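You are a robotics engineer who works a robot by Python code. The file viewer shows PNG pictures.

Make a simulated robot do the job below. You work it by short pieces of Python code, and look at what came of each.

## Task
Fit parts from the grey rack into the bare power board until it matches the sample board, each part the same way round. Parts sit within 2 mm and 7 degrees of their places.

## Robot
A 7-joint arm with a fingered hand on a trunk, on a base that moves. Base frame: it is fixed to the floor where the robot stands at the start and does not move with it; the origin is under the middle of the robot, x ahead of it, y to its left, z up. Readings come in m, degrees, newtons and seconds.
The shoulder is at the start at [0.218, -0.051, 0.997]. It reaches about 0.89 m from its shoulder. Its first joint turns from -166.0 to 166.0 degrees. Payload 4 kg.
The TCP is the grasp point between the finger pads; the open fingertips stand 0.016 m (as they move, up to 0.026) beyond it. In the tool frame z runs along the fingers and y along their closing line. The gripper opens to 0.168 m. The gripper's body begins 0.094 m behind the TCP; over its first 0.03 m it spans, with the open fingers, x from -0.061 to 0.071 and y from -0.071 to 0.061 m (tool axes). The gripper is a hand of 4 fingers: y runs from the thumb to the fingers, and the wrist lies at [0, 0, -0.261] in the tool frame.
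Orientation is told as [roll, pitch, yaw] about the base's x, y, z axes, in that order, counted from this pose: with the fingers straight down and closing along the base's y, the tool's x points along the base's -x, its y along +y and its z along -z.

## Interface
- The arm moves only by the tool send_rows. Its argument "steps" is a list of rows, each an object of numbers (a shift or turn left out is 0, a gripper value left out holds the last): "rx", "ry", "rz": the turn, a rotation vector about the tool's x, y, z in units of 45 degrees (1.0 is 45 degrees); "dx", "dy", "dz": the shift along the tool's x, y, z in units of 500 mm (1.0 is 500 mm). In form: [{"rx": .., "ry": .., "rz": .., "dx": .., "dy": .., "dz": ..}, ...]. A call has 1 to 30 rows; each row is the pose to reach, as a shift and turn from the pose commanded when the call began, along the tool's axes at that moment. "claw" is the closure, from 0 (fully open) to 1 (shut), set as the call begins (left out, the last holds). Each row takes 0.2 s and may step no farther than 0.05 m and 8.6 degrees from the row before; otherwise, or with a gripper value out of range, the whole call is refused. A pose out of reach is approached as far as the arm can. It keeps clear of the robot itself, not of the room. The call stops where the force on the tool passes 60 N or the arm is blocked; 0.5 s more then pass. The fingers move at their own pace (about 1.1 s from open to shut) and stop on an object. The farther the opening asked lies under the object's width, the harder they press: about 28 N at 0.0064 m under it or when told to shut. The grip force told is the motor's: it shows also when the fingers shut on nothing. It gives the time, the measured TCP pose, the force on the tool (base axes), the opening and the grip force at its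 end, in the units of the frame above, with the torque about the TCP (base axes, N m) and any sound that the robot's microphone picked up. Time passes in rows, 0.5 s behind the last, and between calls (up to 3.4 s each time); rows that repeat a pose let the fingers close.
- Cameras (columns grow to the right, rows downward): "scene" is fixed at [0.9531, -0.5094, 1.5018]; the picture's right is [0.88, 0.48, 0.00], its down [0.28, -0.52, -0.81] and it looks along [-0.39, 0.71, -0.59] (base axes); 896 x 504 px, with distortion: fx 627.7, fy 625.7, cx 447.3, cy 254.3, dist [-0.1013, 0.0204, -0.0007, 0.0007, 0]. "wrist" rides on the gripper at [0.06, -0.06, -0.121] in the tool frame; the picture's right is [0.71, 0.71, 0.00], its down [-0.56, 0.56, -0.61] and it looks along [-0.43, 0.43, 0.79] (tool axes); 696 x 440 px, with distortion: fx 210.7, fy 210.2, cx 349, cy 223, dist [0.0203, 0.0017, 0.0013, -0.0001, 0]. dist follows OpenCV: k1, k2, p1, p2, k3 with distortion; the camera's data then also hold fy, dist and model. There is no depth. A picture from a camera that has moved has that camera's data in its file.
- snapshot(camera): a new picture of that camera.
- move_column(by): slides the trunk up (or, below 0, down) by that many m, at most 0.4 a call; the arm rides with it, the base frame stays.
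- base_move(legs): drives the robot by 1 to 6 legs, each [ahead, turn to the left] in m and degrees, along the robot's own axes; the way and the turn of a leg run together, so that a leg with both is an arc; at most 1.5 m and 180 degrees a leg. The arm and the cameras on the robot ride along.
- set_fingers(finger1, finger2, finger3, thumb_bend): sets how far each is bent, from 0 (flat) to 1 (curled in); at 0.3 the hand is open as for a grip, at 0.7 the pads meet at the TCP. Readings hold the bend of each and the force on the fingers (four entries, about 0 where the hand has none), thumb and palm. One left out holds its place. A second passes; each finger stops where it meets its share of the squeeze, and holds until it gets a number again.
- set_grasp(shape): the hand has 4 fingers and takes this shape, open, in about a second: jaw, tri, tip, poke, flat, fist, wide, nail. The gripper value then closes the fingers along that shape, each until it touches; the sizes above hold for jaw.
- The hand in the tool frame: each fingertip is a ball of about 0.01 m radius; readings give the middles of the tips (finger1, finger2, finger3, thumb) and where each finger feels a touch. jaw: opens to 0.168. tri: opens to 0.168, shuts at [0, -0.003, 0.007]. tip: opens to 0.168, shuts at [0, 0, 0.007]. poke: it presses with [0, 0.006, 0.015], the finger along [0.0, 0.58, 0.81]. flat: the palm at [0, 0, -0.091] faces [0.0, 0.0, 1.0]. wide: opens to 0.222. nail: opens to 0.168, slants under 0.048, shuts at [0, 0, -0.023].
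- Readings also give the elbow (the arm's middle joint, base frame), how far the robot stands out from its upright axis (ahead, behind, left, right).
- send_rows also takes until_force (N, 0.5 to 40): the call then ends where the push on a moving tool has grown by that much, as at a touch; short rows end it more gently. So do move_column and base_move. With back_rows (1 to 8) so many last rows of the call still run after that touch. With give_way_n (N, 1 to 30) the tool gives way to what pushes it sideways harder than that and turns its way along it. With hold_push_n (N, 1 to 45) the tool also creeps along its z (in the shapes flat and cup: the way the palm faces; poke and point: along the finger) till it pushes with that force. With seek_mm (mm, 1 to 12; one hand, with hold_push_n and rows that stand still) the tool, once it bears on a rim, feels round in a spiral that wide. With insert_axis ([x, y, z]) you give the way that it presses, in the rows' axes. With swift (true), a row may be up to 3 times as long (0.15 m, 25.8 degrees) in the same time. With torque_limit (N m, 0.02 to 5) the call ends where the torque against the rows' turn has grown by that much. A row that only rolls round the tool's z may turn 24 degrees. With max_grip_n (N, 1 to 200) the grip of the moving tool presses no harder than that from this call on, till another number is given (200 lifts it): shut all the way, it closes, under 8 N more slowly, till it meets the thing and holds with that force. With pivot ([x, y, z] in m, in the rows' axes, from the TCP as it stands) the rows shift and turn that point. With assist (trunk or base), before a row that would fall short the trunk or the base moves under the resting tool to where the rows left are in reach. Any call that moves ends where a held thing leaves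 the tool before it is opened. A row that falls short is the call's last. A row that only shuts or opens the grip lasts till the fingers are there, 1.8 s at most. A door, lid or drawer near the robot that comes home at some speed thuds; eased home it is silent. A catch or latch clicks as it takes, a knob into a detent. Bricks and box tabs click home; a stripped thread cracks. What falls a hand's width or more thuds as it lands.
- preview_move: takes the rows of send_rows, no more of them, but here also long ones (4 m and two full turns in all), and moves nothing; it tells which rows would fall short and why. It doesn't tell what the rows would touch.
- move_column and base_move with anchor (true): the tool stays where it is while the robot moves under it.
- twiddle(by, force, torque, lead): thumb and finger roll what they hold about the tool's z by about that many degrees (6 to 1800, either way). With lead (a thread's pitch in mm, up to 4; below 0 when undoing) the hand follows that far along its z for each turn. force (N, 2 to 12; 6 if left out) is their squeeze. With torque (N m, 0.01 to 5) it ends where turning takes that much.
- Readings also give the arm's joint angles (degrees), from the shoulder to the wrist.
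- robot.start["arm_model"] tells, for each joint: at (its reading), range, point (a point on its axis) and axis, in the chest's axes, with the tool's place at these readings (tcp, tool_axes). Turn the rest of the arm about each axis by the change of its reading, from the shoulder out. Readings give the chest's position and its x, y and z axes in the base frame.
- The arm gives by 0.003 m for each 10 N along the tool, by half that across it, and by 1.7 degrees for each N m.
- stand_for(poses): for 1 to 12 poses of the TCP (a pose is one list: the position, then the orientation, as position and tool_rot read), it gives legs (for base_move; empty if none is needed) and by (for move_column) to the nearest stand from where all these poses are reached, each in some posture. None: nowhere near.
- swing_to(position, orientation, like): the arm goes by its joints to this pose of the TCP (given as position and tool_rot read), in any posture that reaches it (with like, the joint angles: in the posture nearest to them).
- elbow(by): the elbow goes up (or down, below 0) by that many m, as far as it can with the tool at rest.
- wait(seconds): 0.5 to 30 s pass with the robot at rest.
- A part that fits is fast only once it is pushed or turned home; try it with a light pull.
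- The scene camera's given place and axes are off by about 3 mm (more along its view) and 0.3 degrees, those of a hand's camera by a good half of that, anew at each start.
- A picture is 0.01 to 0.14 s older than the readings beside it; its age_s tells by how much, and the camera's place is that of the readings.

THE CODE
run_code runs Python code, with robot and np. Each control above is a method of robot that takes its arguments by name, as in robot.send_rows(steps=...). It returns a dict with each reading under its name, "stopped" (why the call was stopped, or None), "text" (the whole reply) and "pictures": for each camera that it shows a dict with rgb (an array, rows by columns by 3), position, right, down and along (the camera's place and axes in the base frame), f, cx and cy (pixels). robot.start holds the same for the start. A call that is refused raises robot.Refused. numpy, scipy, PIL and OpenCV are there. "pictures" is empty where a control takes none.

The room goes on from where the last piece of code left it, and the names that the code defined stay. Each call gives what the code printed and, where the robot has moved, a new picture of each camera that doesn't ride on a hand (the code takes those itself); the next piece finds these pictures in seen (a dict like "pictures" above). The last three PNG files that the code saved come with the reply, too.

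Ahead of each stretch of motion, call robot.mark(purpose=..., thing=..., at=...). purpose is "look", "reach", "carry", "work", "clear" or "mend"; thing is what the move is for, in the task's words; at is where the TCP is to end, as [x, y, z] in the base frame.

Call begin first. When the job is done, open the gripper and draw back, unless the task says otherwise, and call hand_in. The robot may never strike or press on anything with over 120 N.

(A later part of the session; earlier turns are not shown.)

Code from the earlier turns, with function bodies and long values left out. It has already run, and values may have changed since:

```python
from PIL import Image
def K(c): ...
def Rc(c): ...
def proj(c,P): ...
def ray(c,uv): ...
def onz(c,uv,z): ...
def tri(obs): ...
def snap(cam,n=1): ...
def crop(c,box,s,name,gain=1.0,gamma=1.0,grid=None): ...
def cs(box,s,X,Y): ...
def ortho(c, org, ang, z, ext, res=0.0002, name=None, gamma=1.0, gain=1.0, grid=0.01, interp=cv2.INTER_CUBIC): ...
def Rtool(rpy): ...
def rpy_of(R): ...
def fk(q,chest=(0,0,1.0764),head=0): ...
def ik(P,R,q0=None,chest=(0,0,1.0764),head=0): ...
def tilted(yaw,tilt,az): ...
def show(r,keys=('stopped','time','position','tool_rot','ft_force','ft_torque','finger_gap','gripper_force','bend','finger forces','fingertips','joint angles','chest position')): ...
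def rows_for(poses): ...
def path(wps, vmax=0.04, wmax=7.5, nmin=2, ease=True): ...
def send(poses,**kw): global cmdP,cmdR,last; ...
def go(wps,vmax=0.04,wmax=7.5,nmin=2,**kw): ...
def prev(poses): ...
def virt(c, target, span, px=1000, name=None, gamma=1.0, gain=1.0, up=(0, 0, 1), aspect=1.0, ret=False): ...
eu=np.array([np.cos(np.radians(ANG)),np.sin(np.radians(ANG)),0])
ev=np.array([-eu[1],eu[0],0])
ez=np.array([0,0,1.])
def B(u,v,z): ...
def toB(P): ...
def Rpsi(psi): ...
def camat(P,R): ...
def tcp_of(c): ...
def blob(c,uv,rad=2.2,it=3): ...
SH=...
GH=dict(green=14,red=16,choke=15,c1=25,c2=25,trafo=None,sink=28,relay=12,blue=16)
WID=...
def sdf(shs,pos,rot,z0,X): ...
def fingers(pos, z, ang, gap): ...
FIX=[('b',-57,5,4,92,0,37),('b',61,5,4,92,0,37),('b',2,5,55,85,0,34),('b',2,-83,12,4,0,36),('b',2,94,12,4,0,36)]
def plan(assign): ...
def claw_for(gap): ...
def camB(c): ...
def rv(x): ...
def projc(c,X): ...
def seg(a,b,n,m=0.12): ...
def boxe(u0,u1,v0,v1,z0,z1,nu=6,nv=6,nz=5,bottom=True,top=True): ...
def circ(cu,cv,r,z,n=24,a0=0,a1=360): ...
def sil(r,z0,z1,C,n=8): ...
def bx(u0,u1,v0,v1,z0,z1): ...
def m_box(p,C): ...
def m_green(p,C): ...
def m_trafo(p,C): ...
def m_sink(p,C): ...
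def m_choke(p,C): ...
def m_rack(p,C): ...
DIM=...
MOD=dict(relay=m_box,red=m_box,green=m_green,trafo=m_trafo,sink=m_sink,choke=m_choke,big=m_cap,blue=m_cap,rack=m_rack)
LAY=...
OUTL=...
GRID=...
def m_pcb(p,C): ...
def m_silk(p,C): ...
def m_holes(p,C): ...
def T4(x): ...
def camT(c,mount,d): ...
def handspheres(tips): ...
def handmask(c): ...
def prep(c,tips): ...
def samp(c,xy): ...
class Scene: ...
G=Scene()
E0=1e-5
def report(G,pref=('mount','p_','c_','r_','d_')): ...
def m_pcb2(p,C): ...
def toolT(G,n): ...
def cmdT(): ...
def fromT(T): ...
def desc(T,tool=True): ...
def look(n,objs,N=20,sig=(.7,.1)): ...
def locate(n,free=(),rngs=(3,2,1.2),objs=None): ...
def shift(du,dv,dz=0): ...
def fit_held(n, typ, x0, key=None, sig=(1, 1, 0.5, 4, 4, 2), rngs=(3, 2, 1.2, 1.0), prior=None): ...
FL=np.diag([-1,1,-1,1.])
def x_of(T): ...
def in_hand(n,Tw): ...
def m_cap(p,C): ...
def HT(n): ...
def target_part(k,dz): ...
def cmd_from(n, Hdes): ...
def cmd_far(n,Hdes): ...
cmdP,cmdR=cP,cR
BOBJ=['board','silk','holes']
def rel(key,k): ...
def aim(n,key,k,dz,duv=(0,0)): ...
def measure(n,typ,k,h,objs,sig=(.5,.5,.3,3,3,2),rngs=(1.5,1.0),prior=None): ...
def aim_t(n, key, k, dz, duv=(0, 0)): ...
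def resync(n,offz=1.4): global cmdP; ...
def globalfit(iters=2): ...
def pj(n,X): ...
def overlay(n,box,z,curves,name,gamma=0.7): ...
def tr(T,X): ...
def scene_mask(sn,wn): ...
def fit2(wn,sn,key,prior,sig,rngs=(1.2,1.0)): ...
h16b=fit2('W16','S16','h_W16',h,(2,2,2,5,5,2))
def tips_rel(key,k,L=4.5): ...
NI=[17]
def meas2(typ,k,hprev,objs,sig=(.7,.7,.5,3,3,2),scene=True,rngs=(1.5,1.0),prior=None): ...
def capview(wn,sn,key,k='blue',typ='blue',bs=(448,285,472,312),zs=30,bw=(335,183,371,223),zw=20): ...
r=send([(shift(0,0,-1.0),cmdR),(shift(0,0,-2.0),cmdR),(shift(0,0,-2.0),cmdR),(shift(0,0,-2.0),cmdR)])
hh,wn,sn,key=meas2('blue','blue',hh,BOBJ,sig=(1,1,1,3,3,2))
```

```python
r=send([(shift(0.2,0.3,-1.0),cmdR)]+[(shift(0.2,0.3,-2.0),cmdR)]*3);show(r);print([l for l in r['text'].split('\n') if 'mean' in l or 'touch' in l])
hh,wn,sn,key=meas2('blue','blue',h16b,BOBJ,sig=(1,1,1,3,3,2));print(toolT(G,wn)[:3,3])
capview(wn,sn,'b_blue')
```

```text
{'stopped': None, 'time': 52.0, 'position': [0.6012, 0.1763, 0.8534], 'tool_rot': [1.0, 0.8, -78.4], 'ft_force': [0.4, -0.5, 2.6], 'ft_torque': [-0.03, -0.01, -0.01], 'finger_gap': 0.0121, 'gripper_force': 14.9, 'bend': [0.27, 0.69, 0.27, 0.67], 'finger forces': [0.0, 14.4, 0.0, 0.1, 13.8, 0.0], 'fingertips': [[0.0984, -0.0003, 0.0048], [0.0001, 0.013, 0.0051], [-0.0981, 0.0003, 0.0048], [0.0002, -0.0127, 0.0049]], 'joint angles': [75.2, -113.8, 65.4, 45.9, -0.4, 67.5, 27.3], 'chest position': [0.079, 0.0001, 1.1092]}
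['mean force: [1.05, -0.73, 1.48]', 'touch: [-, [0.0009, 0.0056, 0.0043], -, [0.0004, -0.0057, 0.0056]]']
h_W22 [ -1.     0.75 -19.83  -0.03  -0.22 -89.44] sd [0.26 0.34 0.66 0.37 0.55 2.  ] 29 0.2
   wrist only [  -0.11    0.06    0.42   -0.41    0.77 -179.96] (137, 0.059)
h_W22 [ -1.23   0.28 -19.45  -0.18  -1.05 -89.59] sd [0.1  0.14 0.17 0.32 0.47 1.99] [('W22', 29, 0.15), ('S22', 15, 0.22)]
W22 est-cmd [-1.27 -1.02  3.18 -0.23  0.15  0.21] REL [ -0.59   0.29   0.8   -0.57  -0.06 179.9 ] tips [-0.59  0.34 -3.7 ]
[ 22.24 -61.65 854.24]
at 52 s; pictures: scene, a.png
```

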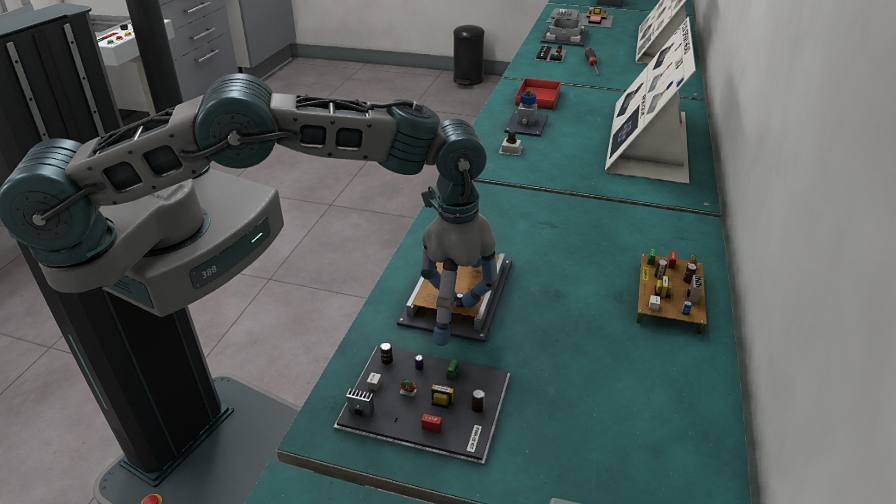

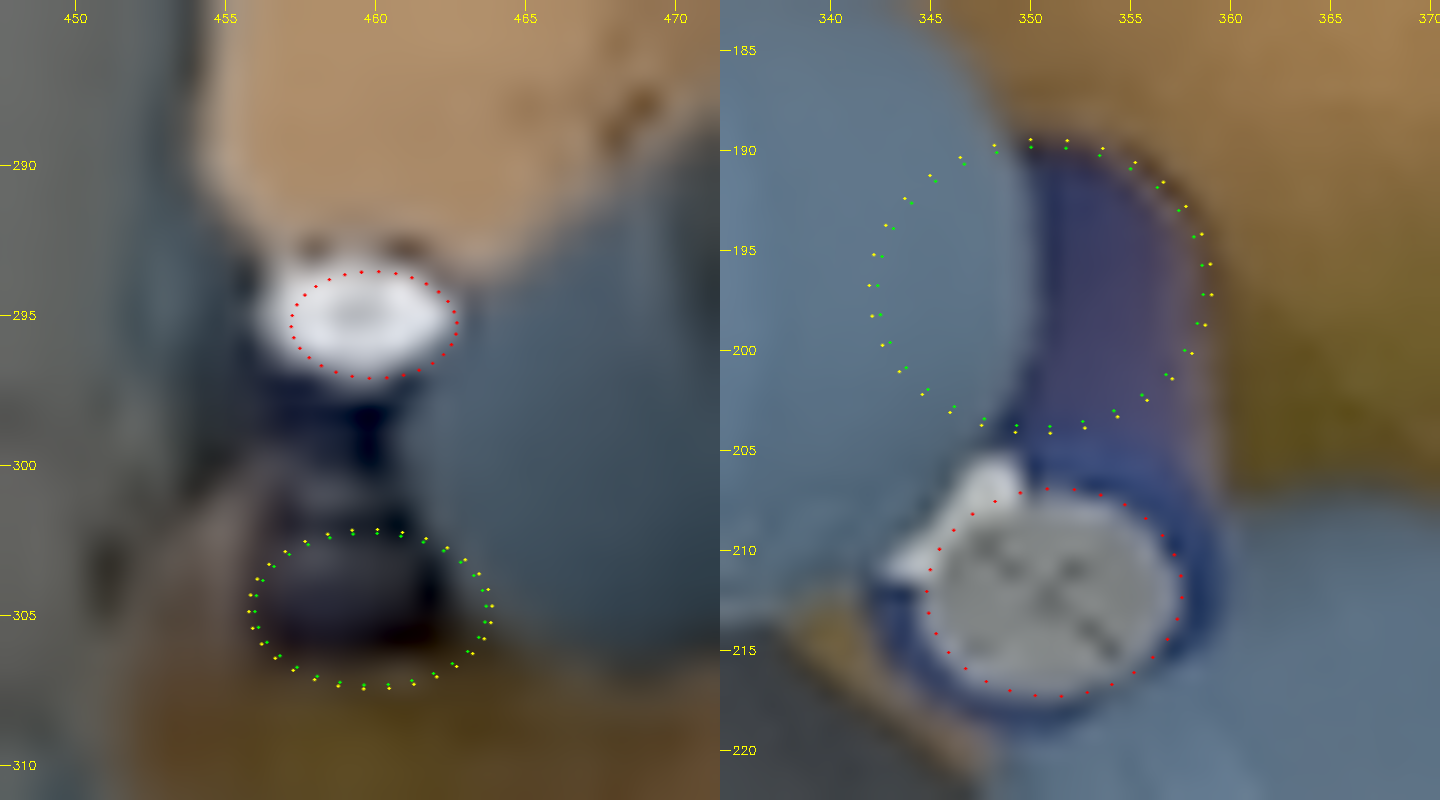

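```python
SH.update(green=[('b',0,0,6,11.3,0,11),('b',0.2,0,4.5,11.3,11,20.6)],red=[('b',0,0,5.85,12.8,0,20.2)],choke=[('b',0,0,6.9,11,0,2),('b',0,0,5,11.5,8,20),('b',0,0,5,7,2,25)],
 c1=[('c',0,0,8.7,0,30.5)],c2=[('c',0,0,8.7,0,30.5)],trafo=[('b',0,0,12.9,12.8,0,3),('b',0,0,12,10.5,4,20),('b',0,0,3.8,15.1,3,24.6)],
 sink=[('b',0.85,0,7,17,0,34.4),('b',-8.5,0,2.5,5,3,14)],relay=[('b',0,0,7.7,9.5,0,15)],blue=[('c',0,0,6.3,0,20.3)],purple=[('c',0,0,6.3,0,20.3)])
WID.update(green=(9,22.6),red=(11.7,25.6),choke=(9,23),c1=(17.4,17.4),c2=(17.4,17.4),trafo=(24,30.2),sink=(14,34),relay=(15.4,19))
BP={k:tuple(tr(G.pose('board'),[(*LAY[k],0)])[0,:2]) for k in LAY}
RKP={k:tuple(G.pose('r_'+k)[:2,3]) for k in GRID}
def fingers(pos,z,ang,gap,idle=(124,19)):
    a=np.radians(ang);e=np.array([np.cos(a),np.sin(a),0]);n=np.array([-e[1],e[0],0]);c=np.array([pos[0],pos[1],z]);X=[];Rr=[]
    ia=np.radians(42 if idle[0]>110 else 20)
    for sg in(1,-1):
        for t in np.linspace(0,60,21):
            X.append(c+sg*e*(gap/2+8.5+t*np.sin(np.radians(35)))+ez*t*np.cos(np.radians(35)));Rr.append(10 if t<3 else 11.5)
            X.append(c+sg*n*(idle[0]-t*np.sin(ia))+ez*(idle[1]+t*np.cos(ia)));Rr.append(10 if t<3 else 11.5)
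    return np.array(X),np.array(Rr)
RR=dict(green=180,red=90,choke=90,c1=0,c2=0,trafo=90,sink=90,relay=180,blue=0,purple=0)
def plan(assign,done,idleB,verbose=True):
    RK={k:RKP[assign.get(k,k)] for k in list(BP)+['purple']};opts={}
    for k in BP:
        if k in done: continue
        angs=[(a,a+90) for a in range(0,180,15)] if k in('c1','c2') else [(0,RR[k]),(90,RR[k]+90)]
        for ab,ar in angs:
            gh=GH[k] or (14 if ab==0 else 20); w=WID[k][0 if ab==0 else 1]+7
            Xr,Rr=fingers(RK[k],812+gh,ar,w);Xb,Rb=fingers(BP[k],833+gh,ab,w-2,idleB)
            X=np.vstack([Xr,Xb]);R_=np.r_[Rr,Rb]
            d=dict(fix=min((sdf(FIX,(0,0),0,799,Xr)-Rr).min(),(sdf(FIX[:2]+FIX[3:],(0,0),0,799,Xb)-Rb).min(),(sdf(SH['purple'],RK['purple'],0,812,X)-R_).min()))
            for j in BP:
                if j!=k: d[j]=((sdf(SH[j],RK[j],RR[j],812,X)-R_).min(),(sdf(SH[j],BP[j],0,833,X)-R_).min())
            opts[(k,ab)]=d
            if verbose and ab in(0,90): print('  ',k,ab,'fix',round(d['fix'],1),'rack',{j:round(float(x[0]),1) for j,x in d.items() if j!='fix' and j not in done and x[0]<3},'board',{j:round(float(x[1]),1) for j,x in d.items() if j!='fix' and x[1]<3})
    names=list(BP);best={frozenset(done):(99,0,[])}
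    for n in range(9-len(done)):
        nxt={}
        for S,(m,sm,seq) in best.items():
            for (k,ab),d in opts.items():
                if k in S: continue
                cl=min([d['fix']]+[d[j][1] if j in S else d[j][0] for j in names if j!=k])
                cand=(min(m,cl),sm-np.exp(-cl/2),seq+[(k,ab,round(float(cl),1))]);T=S|{k}
                if T not in nxt or cand[1]>nxt[T][1]: nxt[T]=cand
        best=nxt
    return list(best.values())[0]
for idle in((124,19),(98,1.5)):
  for asg in (dict(c1='capA',c2='capB'),dict(c1='capB',c2='capA')):
    print(idle,asg,plan(asg,['blue'],idle,asg['c1']=='capB'))
```

```text
(124, 19) {'c1': 'capA', 'c2': 'capB'} (np.float64(0.4733217519209507), np.float64(-1.560632848791398), [('green', 0, 1.1), ('red', 90, 4.0), ('trafo', 0, 7.6), ('relay', 0, 0.5), ('choke', 90, 13.5), ('c1', 0, 15.3), ('c2', 30, 8.8), ('sink', 0, 9.5)])
   green 0 fix 1.1 rack {} board {'red': -2.9}
   green 90 fix 9.9 rack {'c2': -0.9, 'trafo': -1.3} board {'c1': -3.3}
   red 0 fix 14.8 rack {'sink': -8.5} board {'green': -2.3, 'choke': -4.2}
   red 90 fix 4.0 rack {} board {'c1': 0.7}
   choke 0 fix 3.0 rack {'c1': -0.7} board {'red': -1.6}
   choke 90 fix 13.5 rack {'trafo': -5.9} board {'c2': -10.1}
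   c1 0 fix 15.3 rack {} board {}
   c1 90 fix 29.1 rack {'trafo': 2.0} board {'trafo': -1.9}
   c2 0 fix 13.4 rack {} board {}
   c2 90 fix 10.0 rack {} board {'choke': -1.0, 'sink': -9.0}
   trafo 0 fix 7.6 rack {'green': -1.7, 'red': 3.0} board {'sink': -6.0}
   trafo 90 fix 28.0 rack {'choke': -0.4, 'c1': -4.3} board {'c1': -7.1, 'relay': -0.6}
   sink 0 fix 15.3 rack {} board {}
   sink 90 fix 23.2 rack {} board {'c2': -4.2}
   relay 0 fix 0.5 rack {'choke': 0.9} board {'green': 0.8}
   relay 90 fix 11.2 rack {'c2': -4.3, 'trafo': -2.4, 'sink': -5.9} board {'trafo': -6.5}
(124, 19) {'c1': 'capB', 'c2': 'capA'} (np.float64(0.4733217519209507), np.float64(-1.560632848791398), [('green', 0, 1.1), ('red', 90, 4.0), ('trafo', 0, 7.6), ('relay', 0, 0.5), ('choke', 90, 13.5), ('c1', 0, 15.3), ('c2', 30, 8.8), ('sink', 0, 9.5)])
(98, 1.5) {'c1': 'capA', 'c2': 'capB'} (np.float64(0.4733217519209507), np.float64(-1.942109473457892), [('green', 0, 1.1), ('trafo', 0, 3.0), ('red', 90, 4.0), ('sink', 0, 9.5), ('choke', 90, 3.5), ('c2', 15, 13.6), ('relay', 0, 0.5), ('c1', 150, 7.8)])
   green 0 fix 1.1 rack {} board {'red': -2.9, 'trafo': -1.8}
   green 90 fix 2.5 rack {'c2': -0.9, 'trafo': -1.3} board {'c1': -3.3}
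   red 0 fix 14.8 rack {'sink': -8.5} board {'green': -2.3, 'choke': -4.2, 'trafo': -9.1}
   red 90 fix 4.0 rack {} board {'c1': 0.7}
   choke 0 fix 3.0 rack {'c1': -0.7} board {'red': -1.6, 'sink': -18.0}
   choke 90 fix 3.5 rack {'trafo': -5.9} board {'c2': -10.1}
   c1 0 fix 15.3 rack {} board {'relay': 1.5}
   c1 90 fix 16.6 rack {'trafo': 2.0} board {'trafo': -1.9}
   c2 0 fix 13.4 rack {} board {'blue': -2.7}
   c2 90 fix 10.0 rack {} board {'choke': -1.0, 'sink': -9.0}
   trafo 0 fix 6.5 rack {'green': -1.7, 'red': 3.0} board {'red': -3.0, 'sink': -6.0}
   trafo 90 fix 15.9 rack {'choke': -0.4, 'c1': -4.3} board {'c1': -7.1, 'relay': -0.6}
   sink 0 fix 15.3 rack {} board {'choke': -3.3}
   sink 90 fix 16.6 rack {} board {'c2': -4.2}
   relay 0 fix 0.5 rack {'choke': 0.9} board {'c1': -11.0}
   relay 90 fix 1.3 rack {'c2': -4.3, 'trafo': -2.4, 'sink': -5.9} board {'trafo': -6.5}
(98, 1.5) {'c1': 'capB', 'c2': 'capA'} (np.float64(0.4733217519209507), np.float64(-1.942109473457892), [('green', 0, 1.1), ('trafo', 0, 3.0), ('red', 90, 4.0), ('sink', 0, 9.5), ('choke', 90, 3.5), ('relay', 0, 0.5), ('c2', 15, 13.6), ('c1', 150, 7.8)])
at 52 s; pictures: none, as the robot has not moved
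```

```python
print('TCP in H',x_of(np.linalg.inv(HT('W22'))@toolT(G,'W22')@FL))
resync('W22',0.6+0.7)
p0=cmdP.copy()
robot.mark(purpose='clear',thing='blue capacitor',at=[float(x) for x in p0+ez*0.03])
r=send([(p0,cmdR),(p0+ez*0.002,cmdR),(p0+ez*0.010,cmdR),(p0+ez*0.024,cmdR)],claw=claw_for(0.023));show(r)
g=G.pose('r_green')[:3,3];print(g)
OFF=np.array([-0.9,-0.7,1.0])
Ph=B(g[0]-OFF[0],g[1]-OFF[1],0.858)
robot.mark(purpose='reach',thing='green terminal block',at=[float(x) for x in Ph-ez*0.023])
r=go([(B(33,-125,0.882),Rpsi(-90.2)),(Ph,Rpsi(-90.2))],vmax=0.035);show(r)
INRACK=['rack']+['r_'+k for k in GRID if k!='blue']
def wname():
    NI[0]+=1;return 'W%d'%(NI[0]-1)
wn=wname();c=look(wn,INRACK);print(wn,locate(wn),G.x['c_'+wn],'est-cmd',desc(toolT(G,wn))-desc(cmdT()))
print('green in H',in_hand(wn,G.pose('r_green')))
G.draw(wn,(230,60,480,290),5,'a.png')
S=snap('scene',8);crop(S,(400,260,520,400),8,'b.png',gamma=0.7)
```

```text
TCP in H [ 0.2   0.43  1.05 -0.14  0.23 -0.04]
{'stopped': None, 'time': 53.8, 'position': [0.6012, 0.1784, 0.8752], 'tool_rot': [1.0, 0.8, -78.3], 'ft_force': [0.7, 0.0, 0.6], 'ft_torque': [-0.02, 0.02, -0.01], 'finger_gap': 0.0235, 'gripper_force': 0.1, 'bend': [0.05, 0.65, 0.05, 0.64], 'finger forces': [0.0, 0.0, 0.0, 0.1, 0.1, 0.0], 'fingertips': [[0.1244, 0.0, -0.0113], [-0.0002, 0.0211, 0.0069], [-0.1242, 0.0005, -0.0132], [0.0008, -0.0205, 0.0071]], 'joint angles': [74.7, -113.5, 62.8, 46.3, -0.5, 69.7, 27.5], 'chest position': [0.079, 0.0002, 1.1091]}
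[  45.86 -192.31  811.89]
{'stopped': None, 'time': 55.5, 'position': [0.6525, 0.0568, 0.8557], 'tool_rot': [-0.1, 0.1, -77.4], 'ft_force': [0.4, 0.2, -1.0], 'ft_torque': [0.01, -0.03, 0.0], 'finger_gap': 0.0235, 'gripper_force': 0.1, 'bend': [0.05, 0.65, 0.05, 0.64], 'finger forces': [0.1, 0.0, 0.1, 0.0, 0.1, 0.0], 'fingertips': [[0.1244, 0.0, -0.0113], [-0.0002, 0.0211, 0.0069], [-0.1242, 0.0005, -0.0132], [0.0008, -0.0205, 0.0071]], 'joint angles': [80.3, -104.5, 65.1, 46.0, -0.2, 69.0, 11.9], 'chest position': [0.0792, 0.0002, 1.1094]}
W23 (467, 0.24) [-0.51  0.63 -0.05 -0.05  0.01 -0.05] est-cmd [-0.99  0.3  -1.2  -0.16  0.06  0.19]
green in H [  1.07   0.53 -43.85  -0.17   0.02 -90.56]
at 55 s; pictures: scene, a.png, b.png
```

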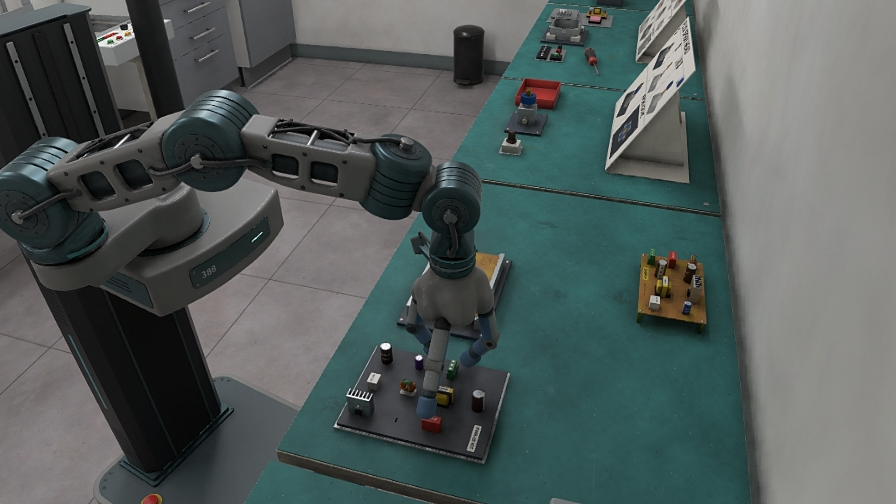

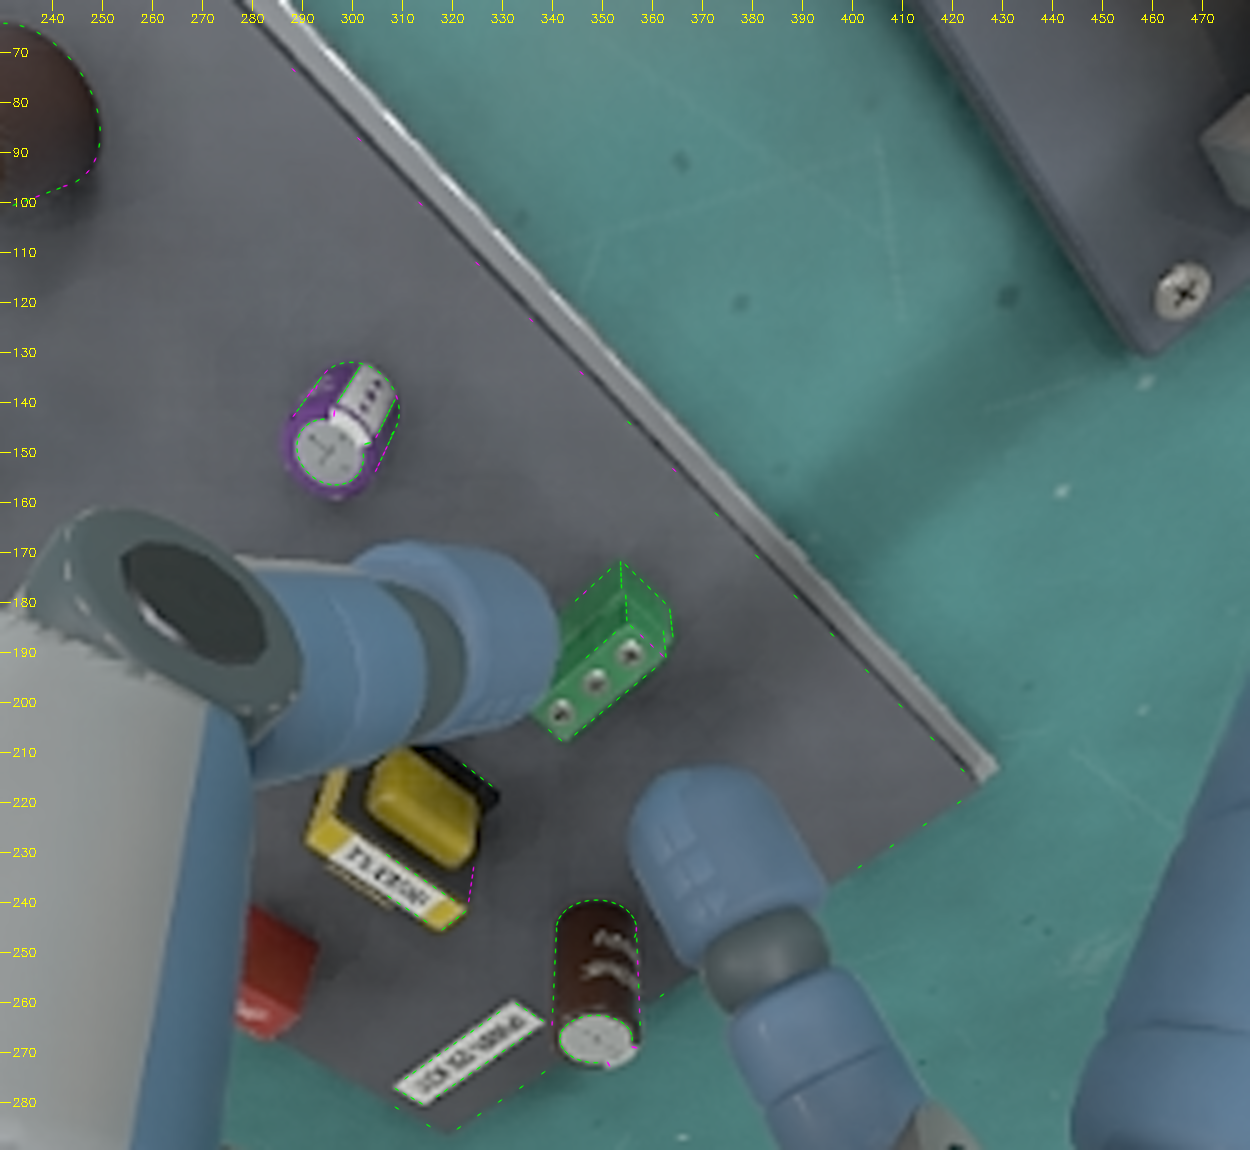

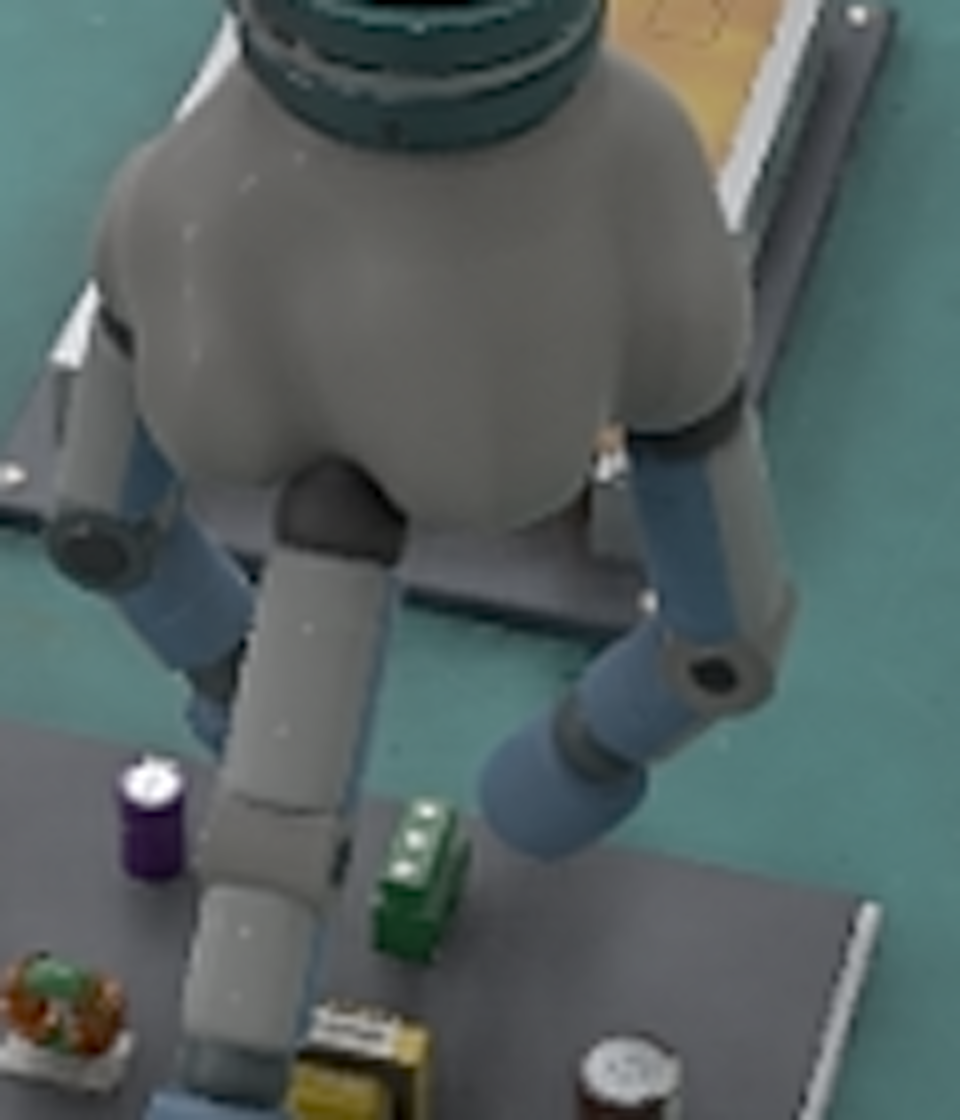

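```python
globalfit();report(G,('mount','p_','d_green','r_green'))
def to_grasp(wn,obj,want,yaw=None):
    # translate the hand so that the object's origin comes to `want` in the hand frame
    Hn=HT(wn);P=G.pose(obj)[:3,3];d=P-(Hn[:3,:3]@np.array(want)+Hn[:3,3]);Tc=G.cams[wn][0]['cmd'].copy();Tc[:3,3]+=d;return fromT(Tc)
Pg,Rg=to_grasp(wn,'r_green',(0.2,0.8,-22))
r=go([(Pg,Rg)],vmax=0.009);show(r)
wn=wname();c=look(wn,INRACK);print(wn,locate(wn),G.x['c_'+wn],'est-cmd',desc(toolT(G,wn))-desc(cmdT()))
print('green in H',in_hand(wn,G.pose('r_green')))
G.draw(wn,(300,160,400,250),10,'a.png')
```

```text
mount [ 0.54 -0.43  1.41 -0.13 -0.25 -0.05] [0.39 0.44 1.22 0.03 0.03 0.08]
d_green {'u0': -6.81, 'u1': 5.45, 'u2': -4.38, 'u3': 4.33, 'hv': 11.27, 'h1': 11.15, 'h': 20.74} 
p_rack [  20.18 -243.89  811.87    0.      0.     -0.18] [0.32 0.38 1.24 0.   0.   0.09]
r_green [ 25.57  52.01   0.     0.     0.   180.02] 
p_board [  1.44   5.73 833.3    0.     0.    -0.25] [0.47 0.38 1.23 0.   0.   0.09]
p_samp [361.5   91.46 827.98   0.     0.    -0.23] [0.98 0.67 1.07 0.   0.   0.11]
{'stopped': None, 'time': 56.8, 'position': [0.6548, 0.0549, 0.8354], 'tool_rot': [0.0, 0.0, -77.4], 'ft_force': [0.5, -0.6, 1.2], 'ft_torque': [0.01, -0.01, 0.03], 'finger_gap': 0.0235, 'gripper_force': 0.1, 'bend': [0.05, 0.65, 0.05, 0.64], 'finger forces': [0.1, 0.0, 0.1, 0.0, 0.1, 0.0], 'fingertips': [[0.1244, 0.0, -0.0113], [-0.0002, 0.0211, 0.0069], [-0.1242, 0.0005, -0.0132], [0.0008, -0.0205, 0.0071]], 'joint angles': [80.0, -104.1, 67.0, 46.6, 0.0, 66.4, 11.7], 'chest position': [0.0792, 0.0002, 1.1091]}
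W24 (465, 0.249) [-0.32 -0.24 -0.02 -0.06 -0.02 -0.06] est-cmd [-0.2  -0.03 -0.57 -0.07  0.06  0.13]
green in H [ -0.59  -0.3  -22.74  -0.18  -0.06 -90.15]
at 57 s; pictures: scene, a.png
```

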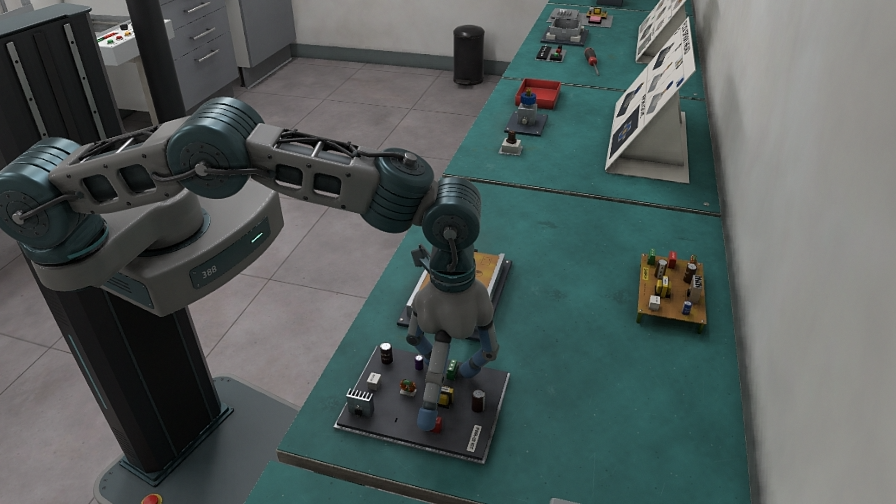

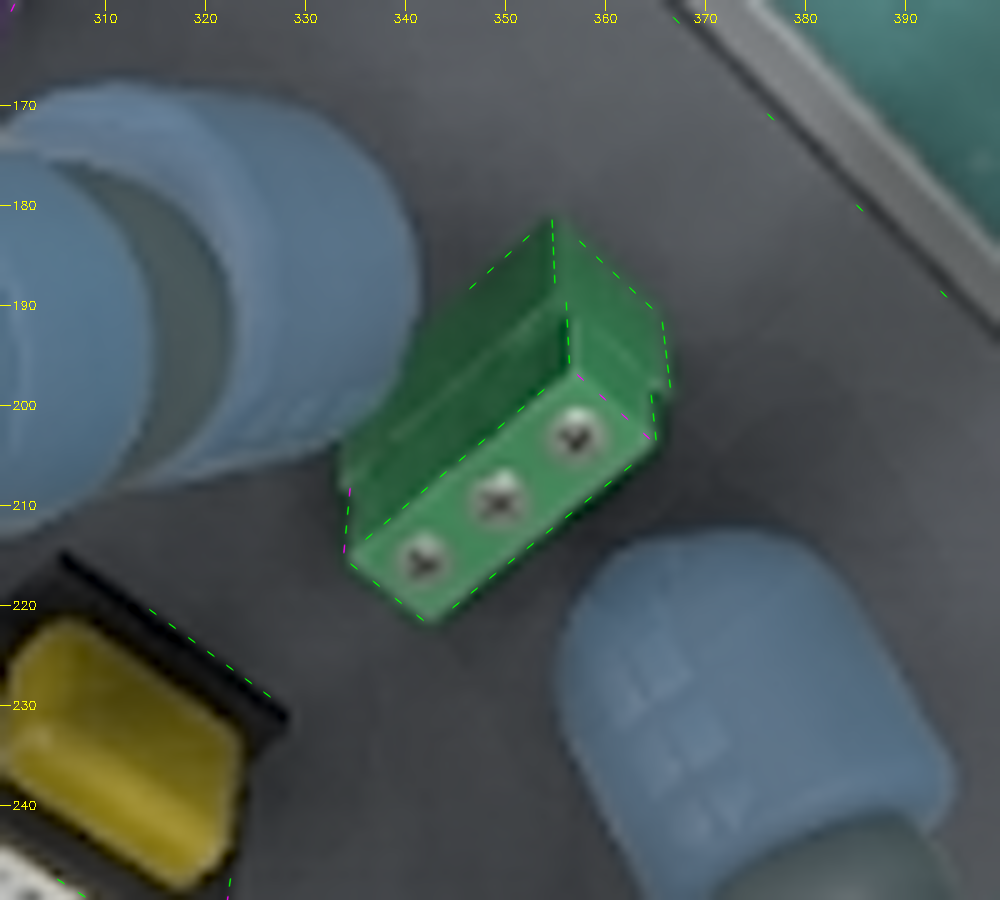

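```python
def m_green(p,C):
    a=(-p['hu'],p['hu'],-p['hv'],p['hv'],0,p['h1']);b=(p['u2'],p['u3'],-p['hv'],p['hv'],p['h1'],p['h'])
    return boxe(*a,nu=6,nv=10,nz=5,top=False)+boxe(*b,nu=4,nv=10,nz=4,bottom=False),[bx(*a),bx(*b)]
MOD['green']=m_green;DIM['green']=dict(hu=6.13,u2=-3.7,u3=5.0,hv=11.27,h1=11.15,h=20.74);G.add('d_green',list(DIM['green'].values()),1.0)
G.x['r_green'][0]+=0.67;G.x['s_green'][0]-=0.67;G.sig['s_green'][:2]=0.5
globalfit(3);report(G,('d_green','r_','s_'))
hg0=in_hand(wn,G.pose('r_green'));print(hg0)
r=robot.set_fingers(finger1=0.0,finger2=0.72,finger3=0.0,thumb_bend=0.72);last=r;print(r['text'])
INRACK.remove('r_green')
wn=wname();c=look(wn,INRACK);print(wn,locate(wn))
hg=fit_held(wn,'green',hg0,sig=(1,1,.3,3,3,3))
G.draw(wn,(300,160,400,250),10,'a.png')
```

```text
d_green {'hu': 6.13, 'u2': -3.68, 'u3': 4.87, 'hv': 11.27, 'h1': 11.19, 'h': 20.7} 
r_capA [-77.73  52.04   0.     0.     0.   177.98] 
r_purple [-25.74  51.98   0.     0.     0.    90.27] 
r_green [ 26.16  51.99   0.     0.     0.   180.23] 
r_relay [-77.74   0.08   0.     0.     0.   180.16] 
r_choke [-25.91   0.18   0.     0.     0.    89.03] 
r_trafo [26.16 -0.01  0.    0.    0.   89.94] 
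r_capB [78.09 -0.02  0.    0.    0.    1.07] 
r_sink [-77.72 -51.49   0.     0.     0.    90.02] 
r_blue [-25.79 -51.89   0.     0.     0.   270.8 ] 
r_red [ 26.11 -51.81   0.     0.     0.    90.16] 
s_green [-38.73  63.77   0.     0.     0.     0.03] 
s_red [-2.05 64.13  0.    0.    0.   -0.24] 
s_choke [35.04 64.21  0.    0.    0.    0.01] 
s_c1 [-21.84  23.9    0.     0.     0.   270.31] 
s_c2 [28.15 23.95  0.    0.    0.   90.01] 
s_trafo [-15.79 -22.02   0.     0.     0.     0.07] 
s_sink [ 33.93 -22.11   0.     0.     0.    -0.13] 
s_relay [-29.99 -64.01   0.     0.     0.    -0.12] 
s_blue [ 22.11 -66.03   0.     0.     0.   180.07] 
[ -0.66   0.32 -22.68  -0.18  -0.05 -89.95]
time: 58.1
position: [0.6541, 0.0541, 0.8371]
tool_rot: [0.0, 0.0, -77.4]
ft_force: [-2.0, 0.3, 3.3]
mean force: [-0.41, -0.02, 1.09]
ft_torque: [-0.04, 0.01, -0.03]
finger_gap: 0.1173
gripper_force: 7.8
shape: fingers
bend: [0.0, 0.65, 0.0, 0.71]
finger forces: [0.1, 6.3, 0.0, 0.1, 8.5, 0.0]
fingertips: [[0.1308, -0.0005, -0.0191], [-0.0006, 0.018, 0.0096], [-0.127, 0.0001, -0.0159], [-0.0002, -0.0045, 0.0039]]
touch: [-, [-0.0001, 0.0124, 0.0068], -, [0.0002, 0.0018, 0.0093]]
joint angles: [80.1, -104.2, 66.9, 46.6, 0.0, 66.5, 11.7]
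elbow: [0.3969, -0.0617, 1.1804]
trunk travel left (down, up): [-0.593, -0.003]
robot x, y, heading: [0.0801, 0.0022, 0.1]
stands out: [0.64, 0.255, 0.267, 0.267]
chest position: [0.0788, 0.0001, 1.1092]
chest axes: [[1.0, 0.0, 0.0003], [0.0, 1.0, 0.0], [-0.0003, 0.0, 1.0]]
W25 (442, 0.197)
h_W25 [ -0.91   3.42 -22.52  -0.06   6.95 -84.79] sd [0.14 0.26 0.29 0.52 0.59 1.01] 19 0.311
at 58 s; pictures: scene, a.png
```

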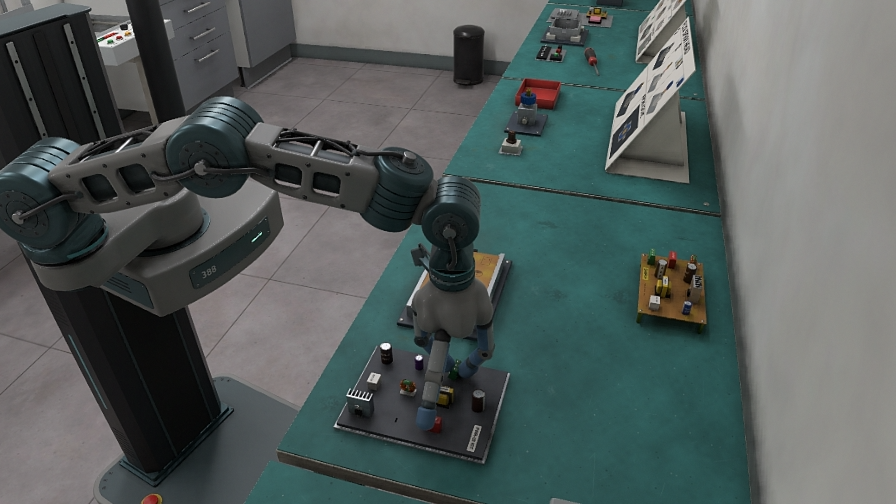

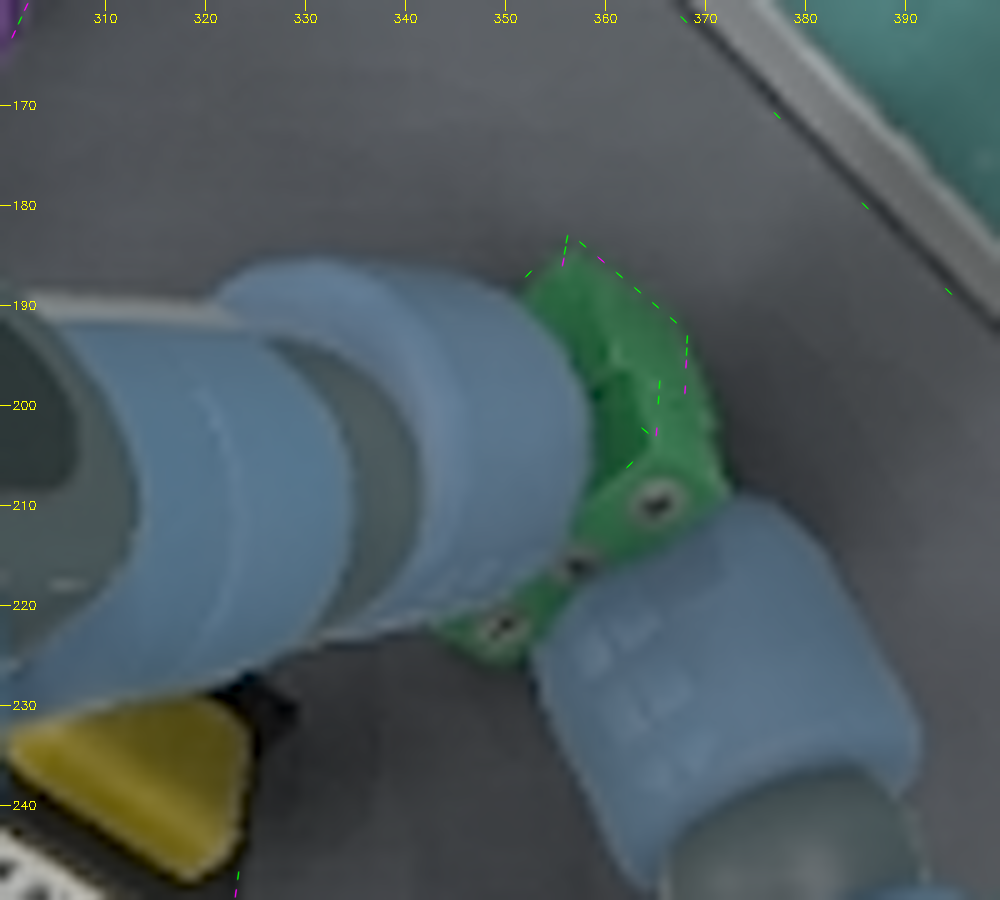

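```python
robot.mark(purpose='mend',thing='green terminal block',at=[float(x) for x in cmdP])
r=robot.set_fingers(finger2=0.635,thumb_bend=0.635);last=r;show(r)
G.obs=[o for o in G.obs if o['o']!='h_W25']
wn=wname();c=look(wn,INRACK);print(wn,locate(wn))
hg=fit_held(wn,'green',hg0,sig=(1,1,.3,3,3,3))
print(x_of(np.linalg.inv(G.pose('r_green'))@G.pose('h_'+wn)))
G.draw(wn,(300,160,400,250),10,'a.png')
```

```text
{'stopped': None, 'time': 59.4, 'position': [0.6549, 0.0549, 0.8349], 'tool_rot': [0.0, 0.0, -77.4], 'ft_force': [0.1, -0.6, -0.3], 'ft_torque': [-0.01, 0.02, 0.02], 'finger_gap': 0.1195, 'gripper_force': 0.1, 'bend': [0.0, 0.63, 0.0, 0.63], 'finger forces': [0.0, 0.1, 0.0, 0.1, 0.1, 0.0], 'fingertips': [[0.1308, -0.0005, -0.0191], [-0.0007, 0.0255, 0.0075], [-0.127, 0.0001, -0.0159], [-0.0005, -0.0242, 0.0075]], 'joint angles': [80.0, -104.1, 67.0, 46.6, 0.0, 66.4, 11.7], 'chest position': [0.0791, 0.0001, 1.1091]}
W26 (421, 0.178)
h_W26 [ -0.78   0.97 -22.65   0.58  -0.79 -90.32] sd [0.11 0.11 0.22 0.25 0.23 0.24] 66 0.128
[-0.44 -0.09  0.19  0.79 -0.75 -0.37]
at 59 s; pictures: scene, a.png
```

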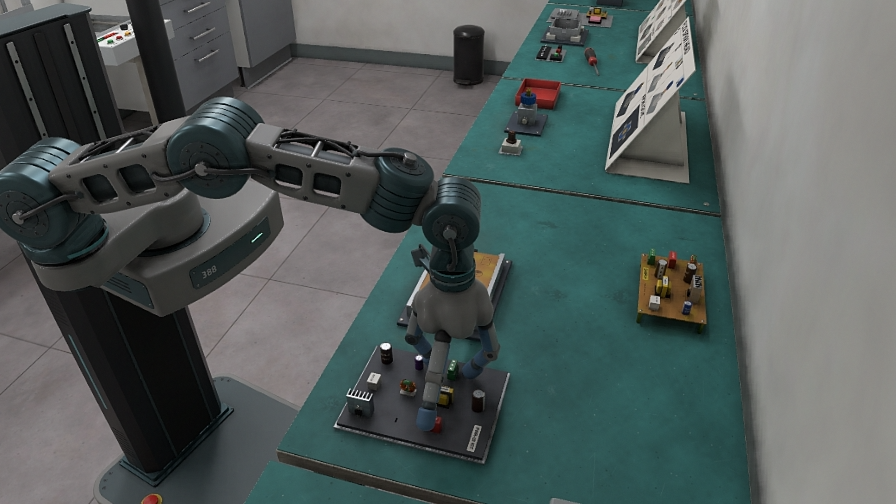

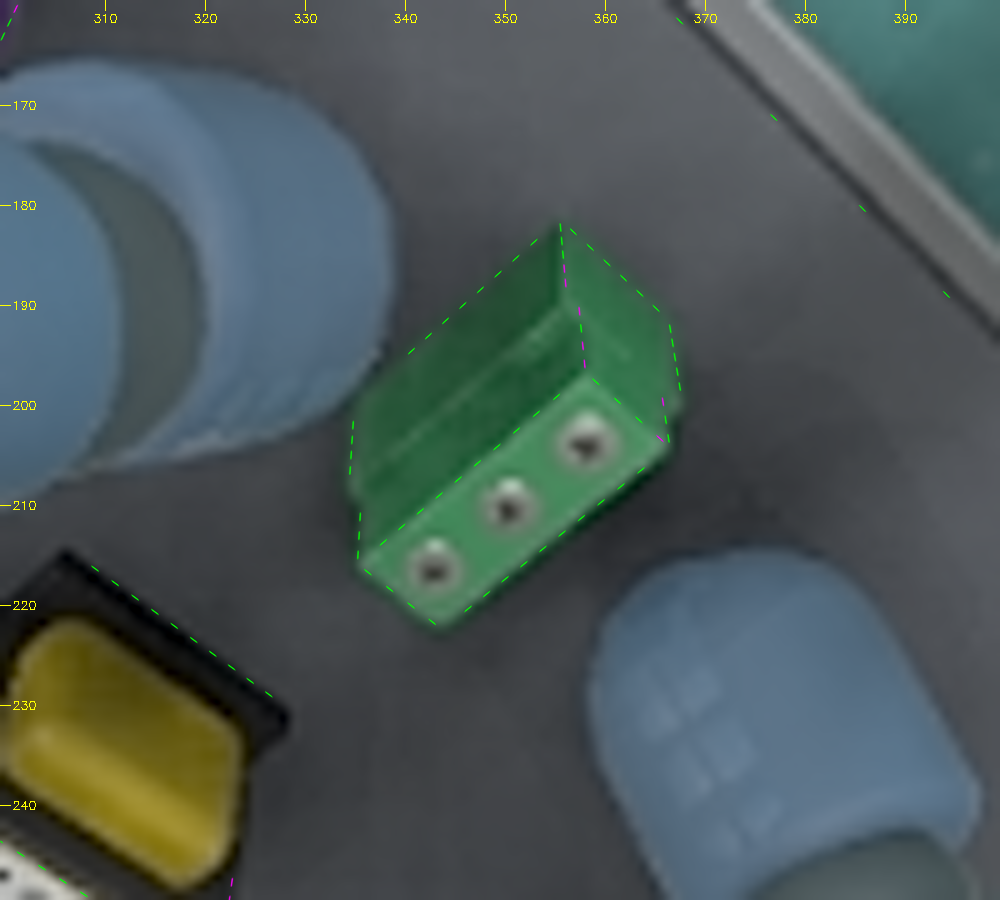

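```python
G.add('r_green2',x_of(np.linalg.inv(G.pose('rack'))@G.pose('h_'+wn))*[1,1,0,0,0,1],[.5,.5,E0,E0,E0,1]);G.objs['r_green2']=('green','rack','r_green2')
Pg=cmdP.copy()
r=go([(Pg+ez*0.03,cmdR)],vmax=0.02);show(r)
r=send([(cmdP,cmdR)],claw=claw_for(0.023));show(r);print(r['shape'])
```

```text
{'stopped': None, 'time': 60.7, 'position': [0.6535, 0.0543, 0.8669], 'tool_rot': [0.0, 0.0, -77.4], 'ft_force': [0.4, -0.5, 0.9], 'ft_torque': [-0.01, 0.01, 0.01], 'finger_gap': 0.1196, 'gripper_force': 0.2, 'bend': [0.0, 0.63, 0.0, 0.63], 'finger forces': [0.0, 0.1, 0.0, 0.0, 0.1, 0.1], 'fingertips': [[0.1308, -0.0005, -0.0191], [-0.0003, 0.0244, 0.007], [-0.127, 0.0001, -0.0159], [-0.0005, -0.0242, 0.0075]], 'joint angles': [80.0, -104.1, 63.3, 47.4, 0.0, 69.3, 11.7], 'chest position': [0.0791, 0.0001, 1.1091]}
{'stopped': None, 'time': 61.3, 'position': [0.6536, 0.0544, 0.8669], 'tool_rot': [0.0, 0.0, -77.4], 'ft_force': [-0.4, -0.3, -0.3], 'ft_torque': [0.01, 0.03, 0.03], 'finger_gap': 0.0254, 'gripper_force': 0.1, 'bend': [0.05, 0.66, 0.05, 0.64], 'finger forces': [0.0, 0.1, 0.1, 0.0, 0.0, 0.1], 'fingertips': [[0.1237, 0.0013, -0.0128], [0.0, 0.0187, 0.0053], [-0.1247, -0.0001, -0.0124], [0.0005, -0.0189, 0.0051]], 'joint angles': [79.9, -104.0, 63.3, 47.4, 0.0, 69.3, 11.7], 'chest position': [0.0791, 0.0001, 1.1091]}
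tip
at 61 s; pictures: scene
```

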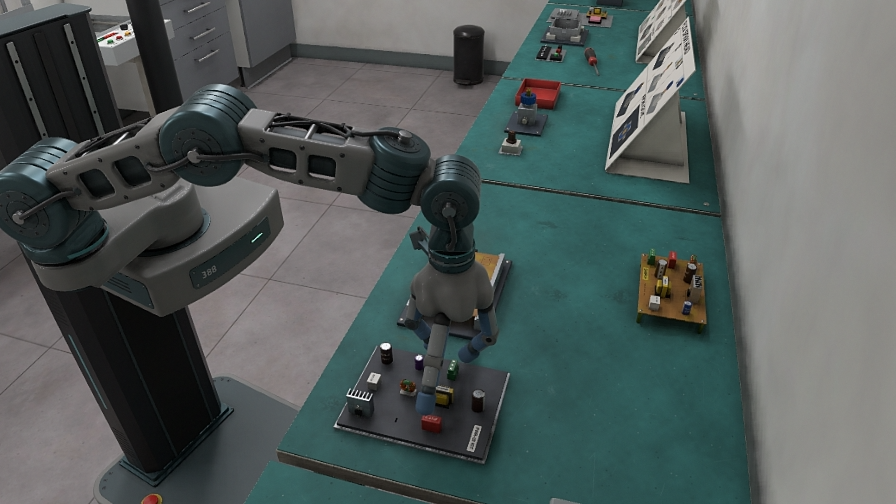

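```python
robot.mark(purpose='reach',thing='green terminal block',at=[float(x) for x in Pg])
r=go([(Pg+ev*0.0003-eu*0.0003,cmdR)],vmax=0.012,claw=claw_for(0.028));show(r)
wn=wname();c=look(wn,INRACK+['r_green2']);print(wn,locate(wn,free=['r_green2']),'est-cmd',desc(toolT(G,wn))-desc(cmdT()))
hg0=in_hand(wn,G.pose('r_green2'));print('green in H',hg0)
if abs(hg0[1]-1.1)<0.9:
    r=send([(cmdP,cmdR)],claw=1.0,max_grip_n=15);show(r);print([l for l in r['text'].split('\n') if 'mean' in l or 'touch' in l])
    wn=wname();c=look(wn,INRACK);print(wn,locate(wn))
    hg=fit_held(wn,'green',hg0,sig=(1,1,.3,3,3,3))
G.draw(wn,(320,170,390,240),14,'a.png')
```

```text
{'stopped': None, 'time': 62.6, 'position': [0.6532, 0.054, 0.8352], 'tool_rot': [0.0, 0.0, -77.4], 'ft_force': [0.4, 0.0, -0.2], 'ft_torque': [0.02, 0.02, 0.0], 'finger_gap': 0.0272, 'gripper_force': 0.1, 'bend': [0.05, 0.63, 0.04, 0.63], 'finger forces': [0.1, 0.1, 0.0, 0.0, 0.0, 0.0], 'fingertips': [[0.1241, -0.0002, -0.0121], [0.0004, 0.0226, 0.0069], [-0.1233, -0.0003, -0.0128], [-0.0007, -0.0244, 0.0069]], 'joint angles': [79.9, -103.9, 65.6, 48.2, 0.0, 66.2, 11.6], 'chest position': [0.0787, 0.0003, 1.1029]}
W27 (493, 0.168) est-cmd [-1.57 -1.18 -1.06 -0.11  0.03  0.15]
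green in H [ -1.73   2.81 -22.12  -0.22  -0.02 -90.26]
at 63 s; pictures: scene, a.png
```

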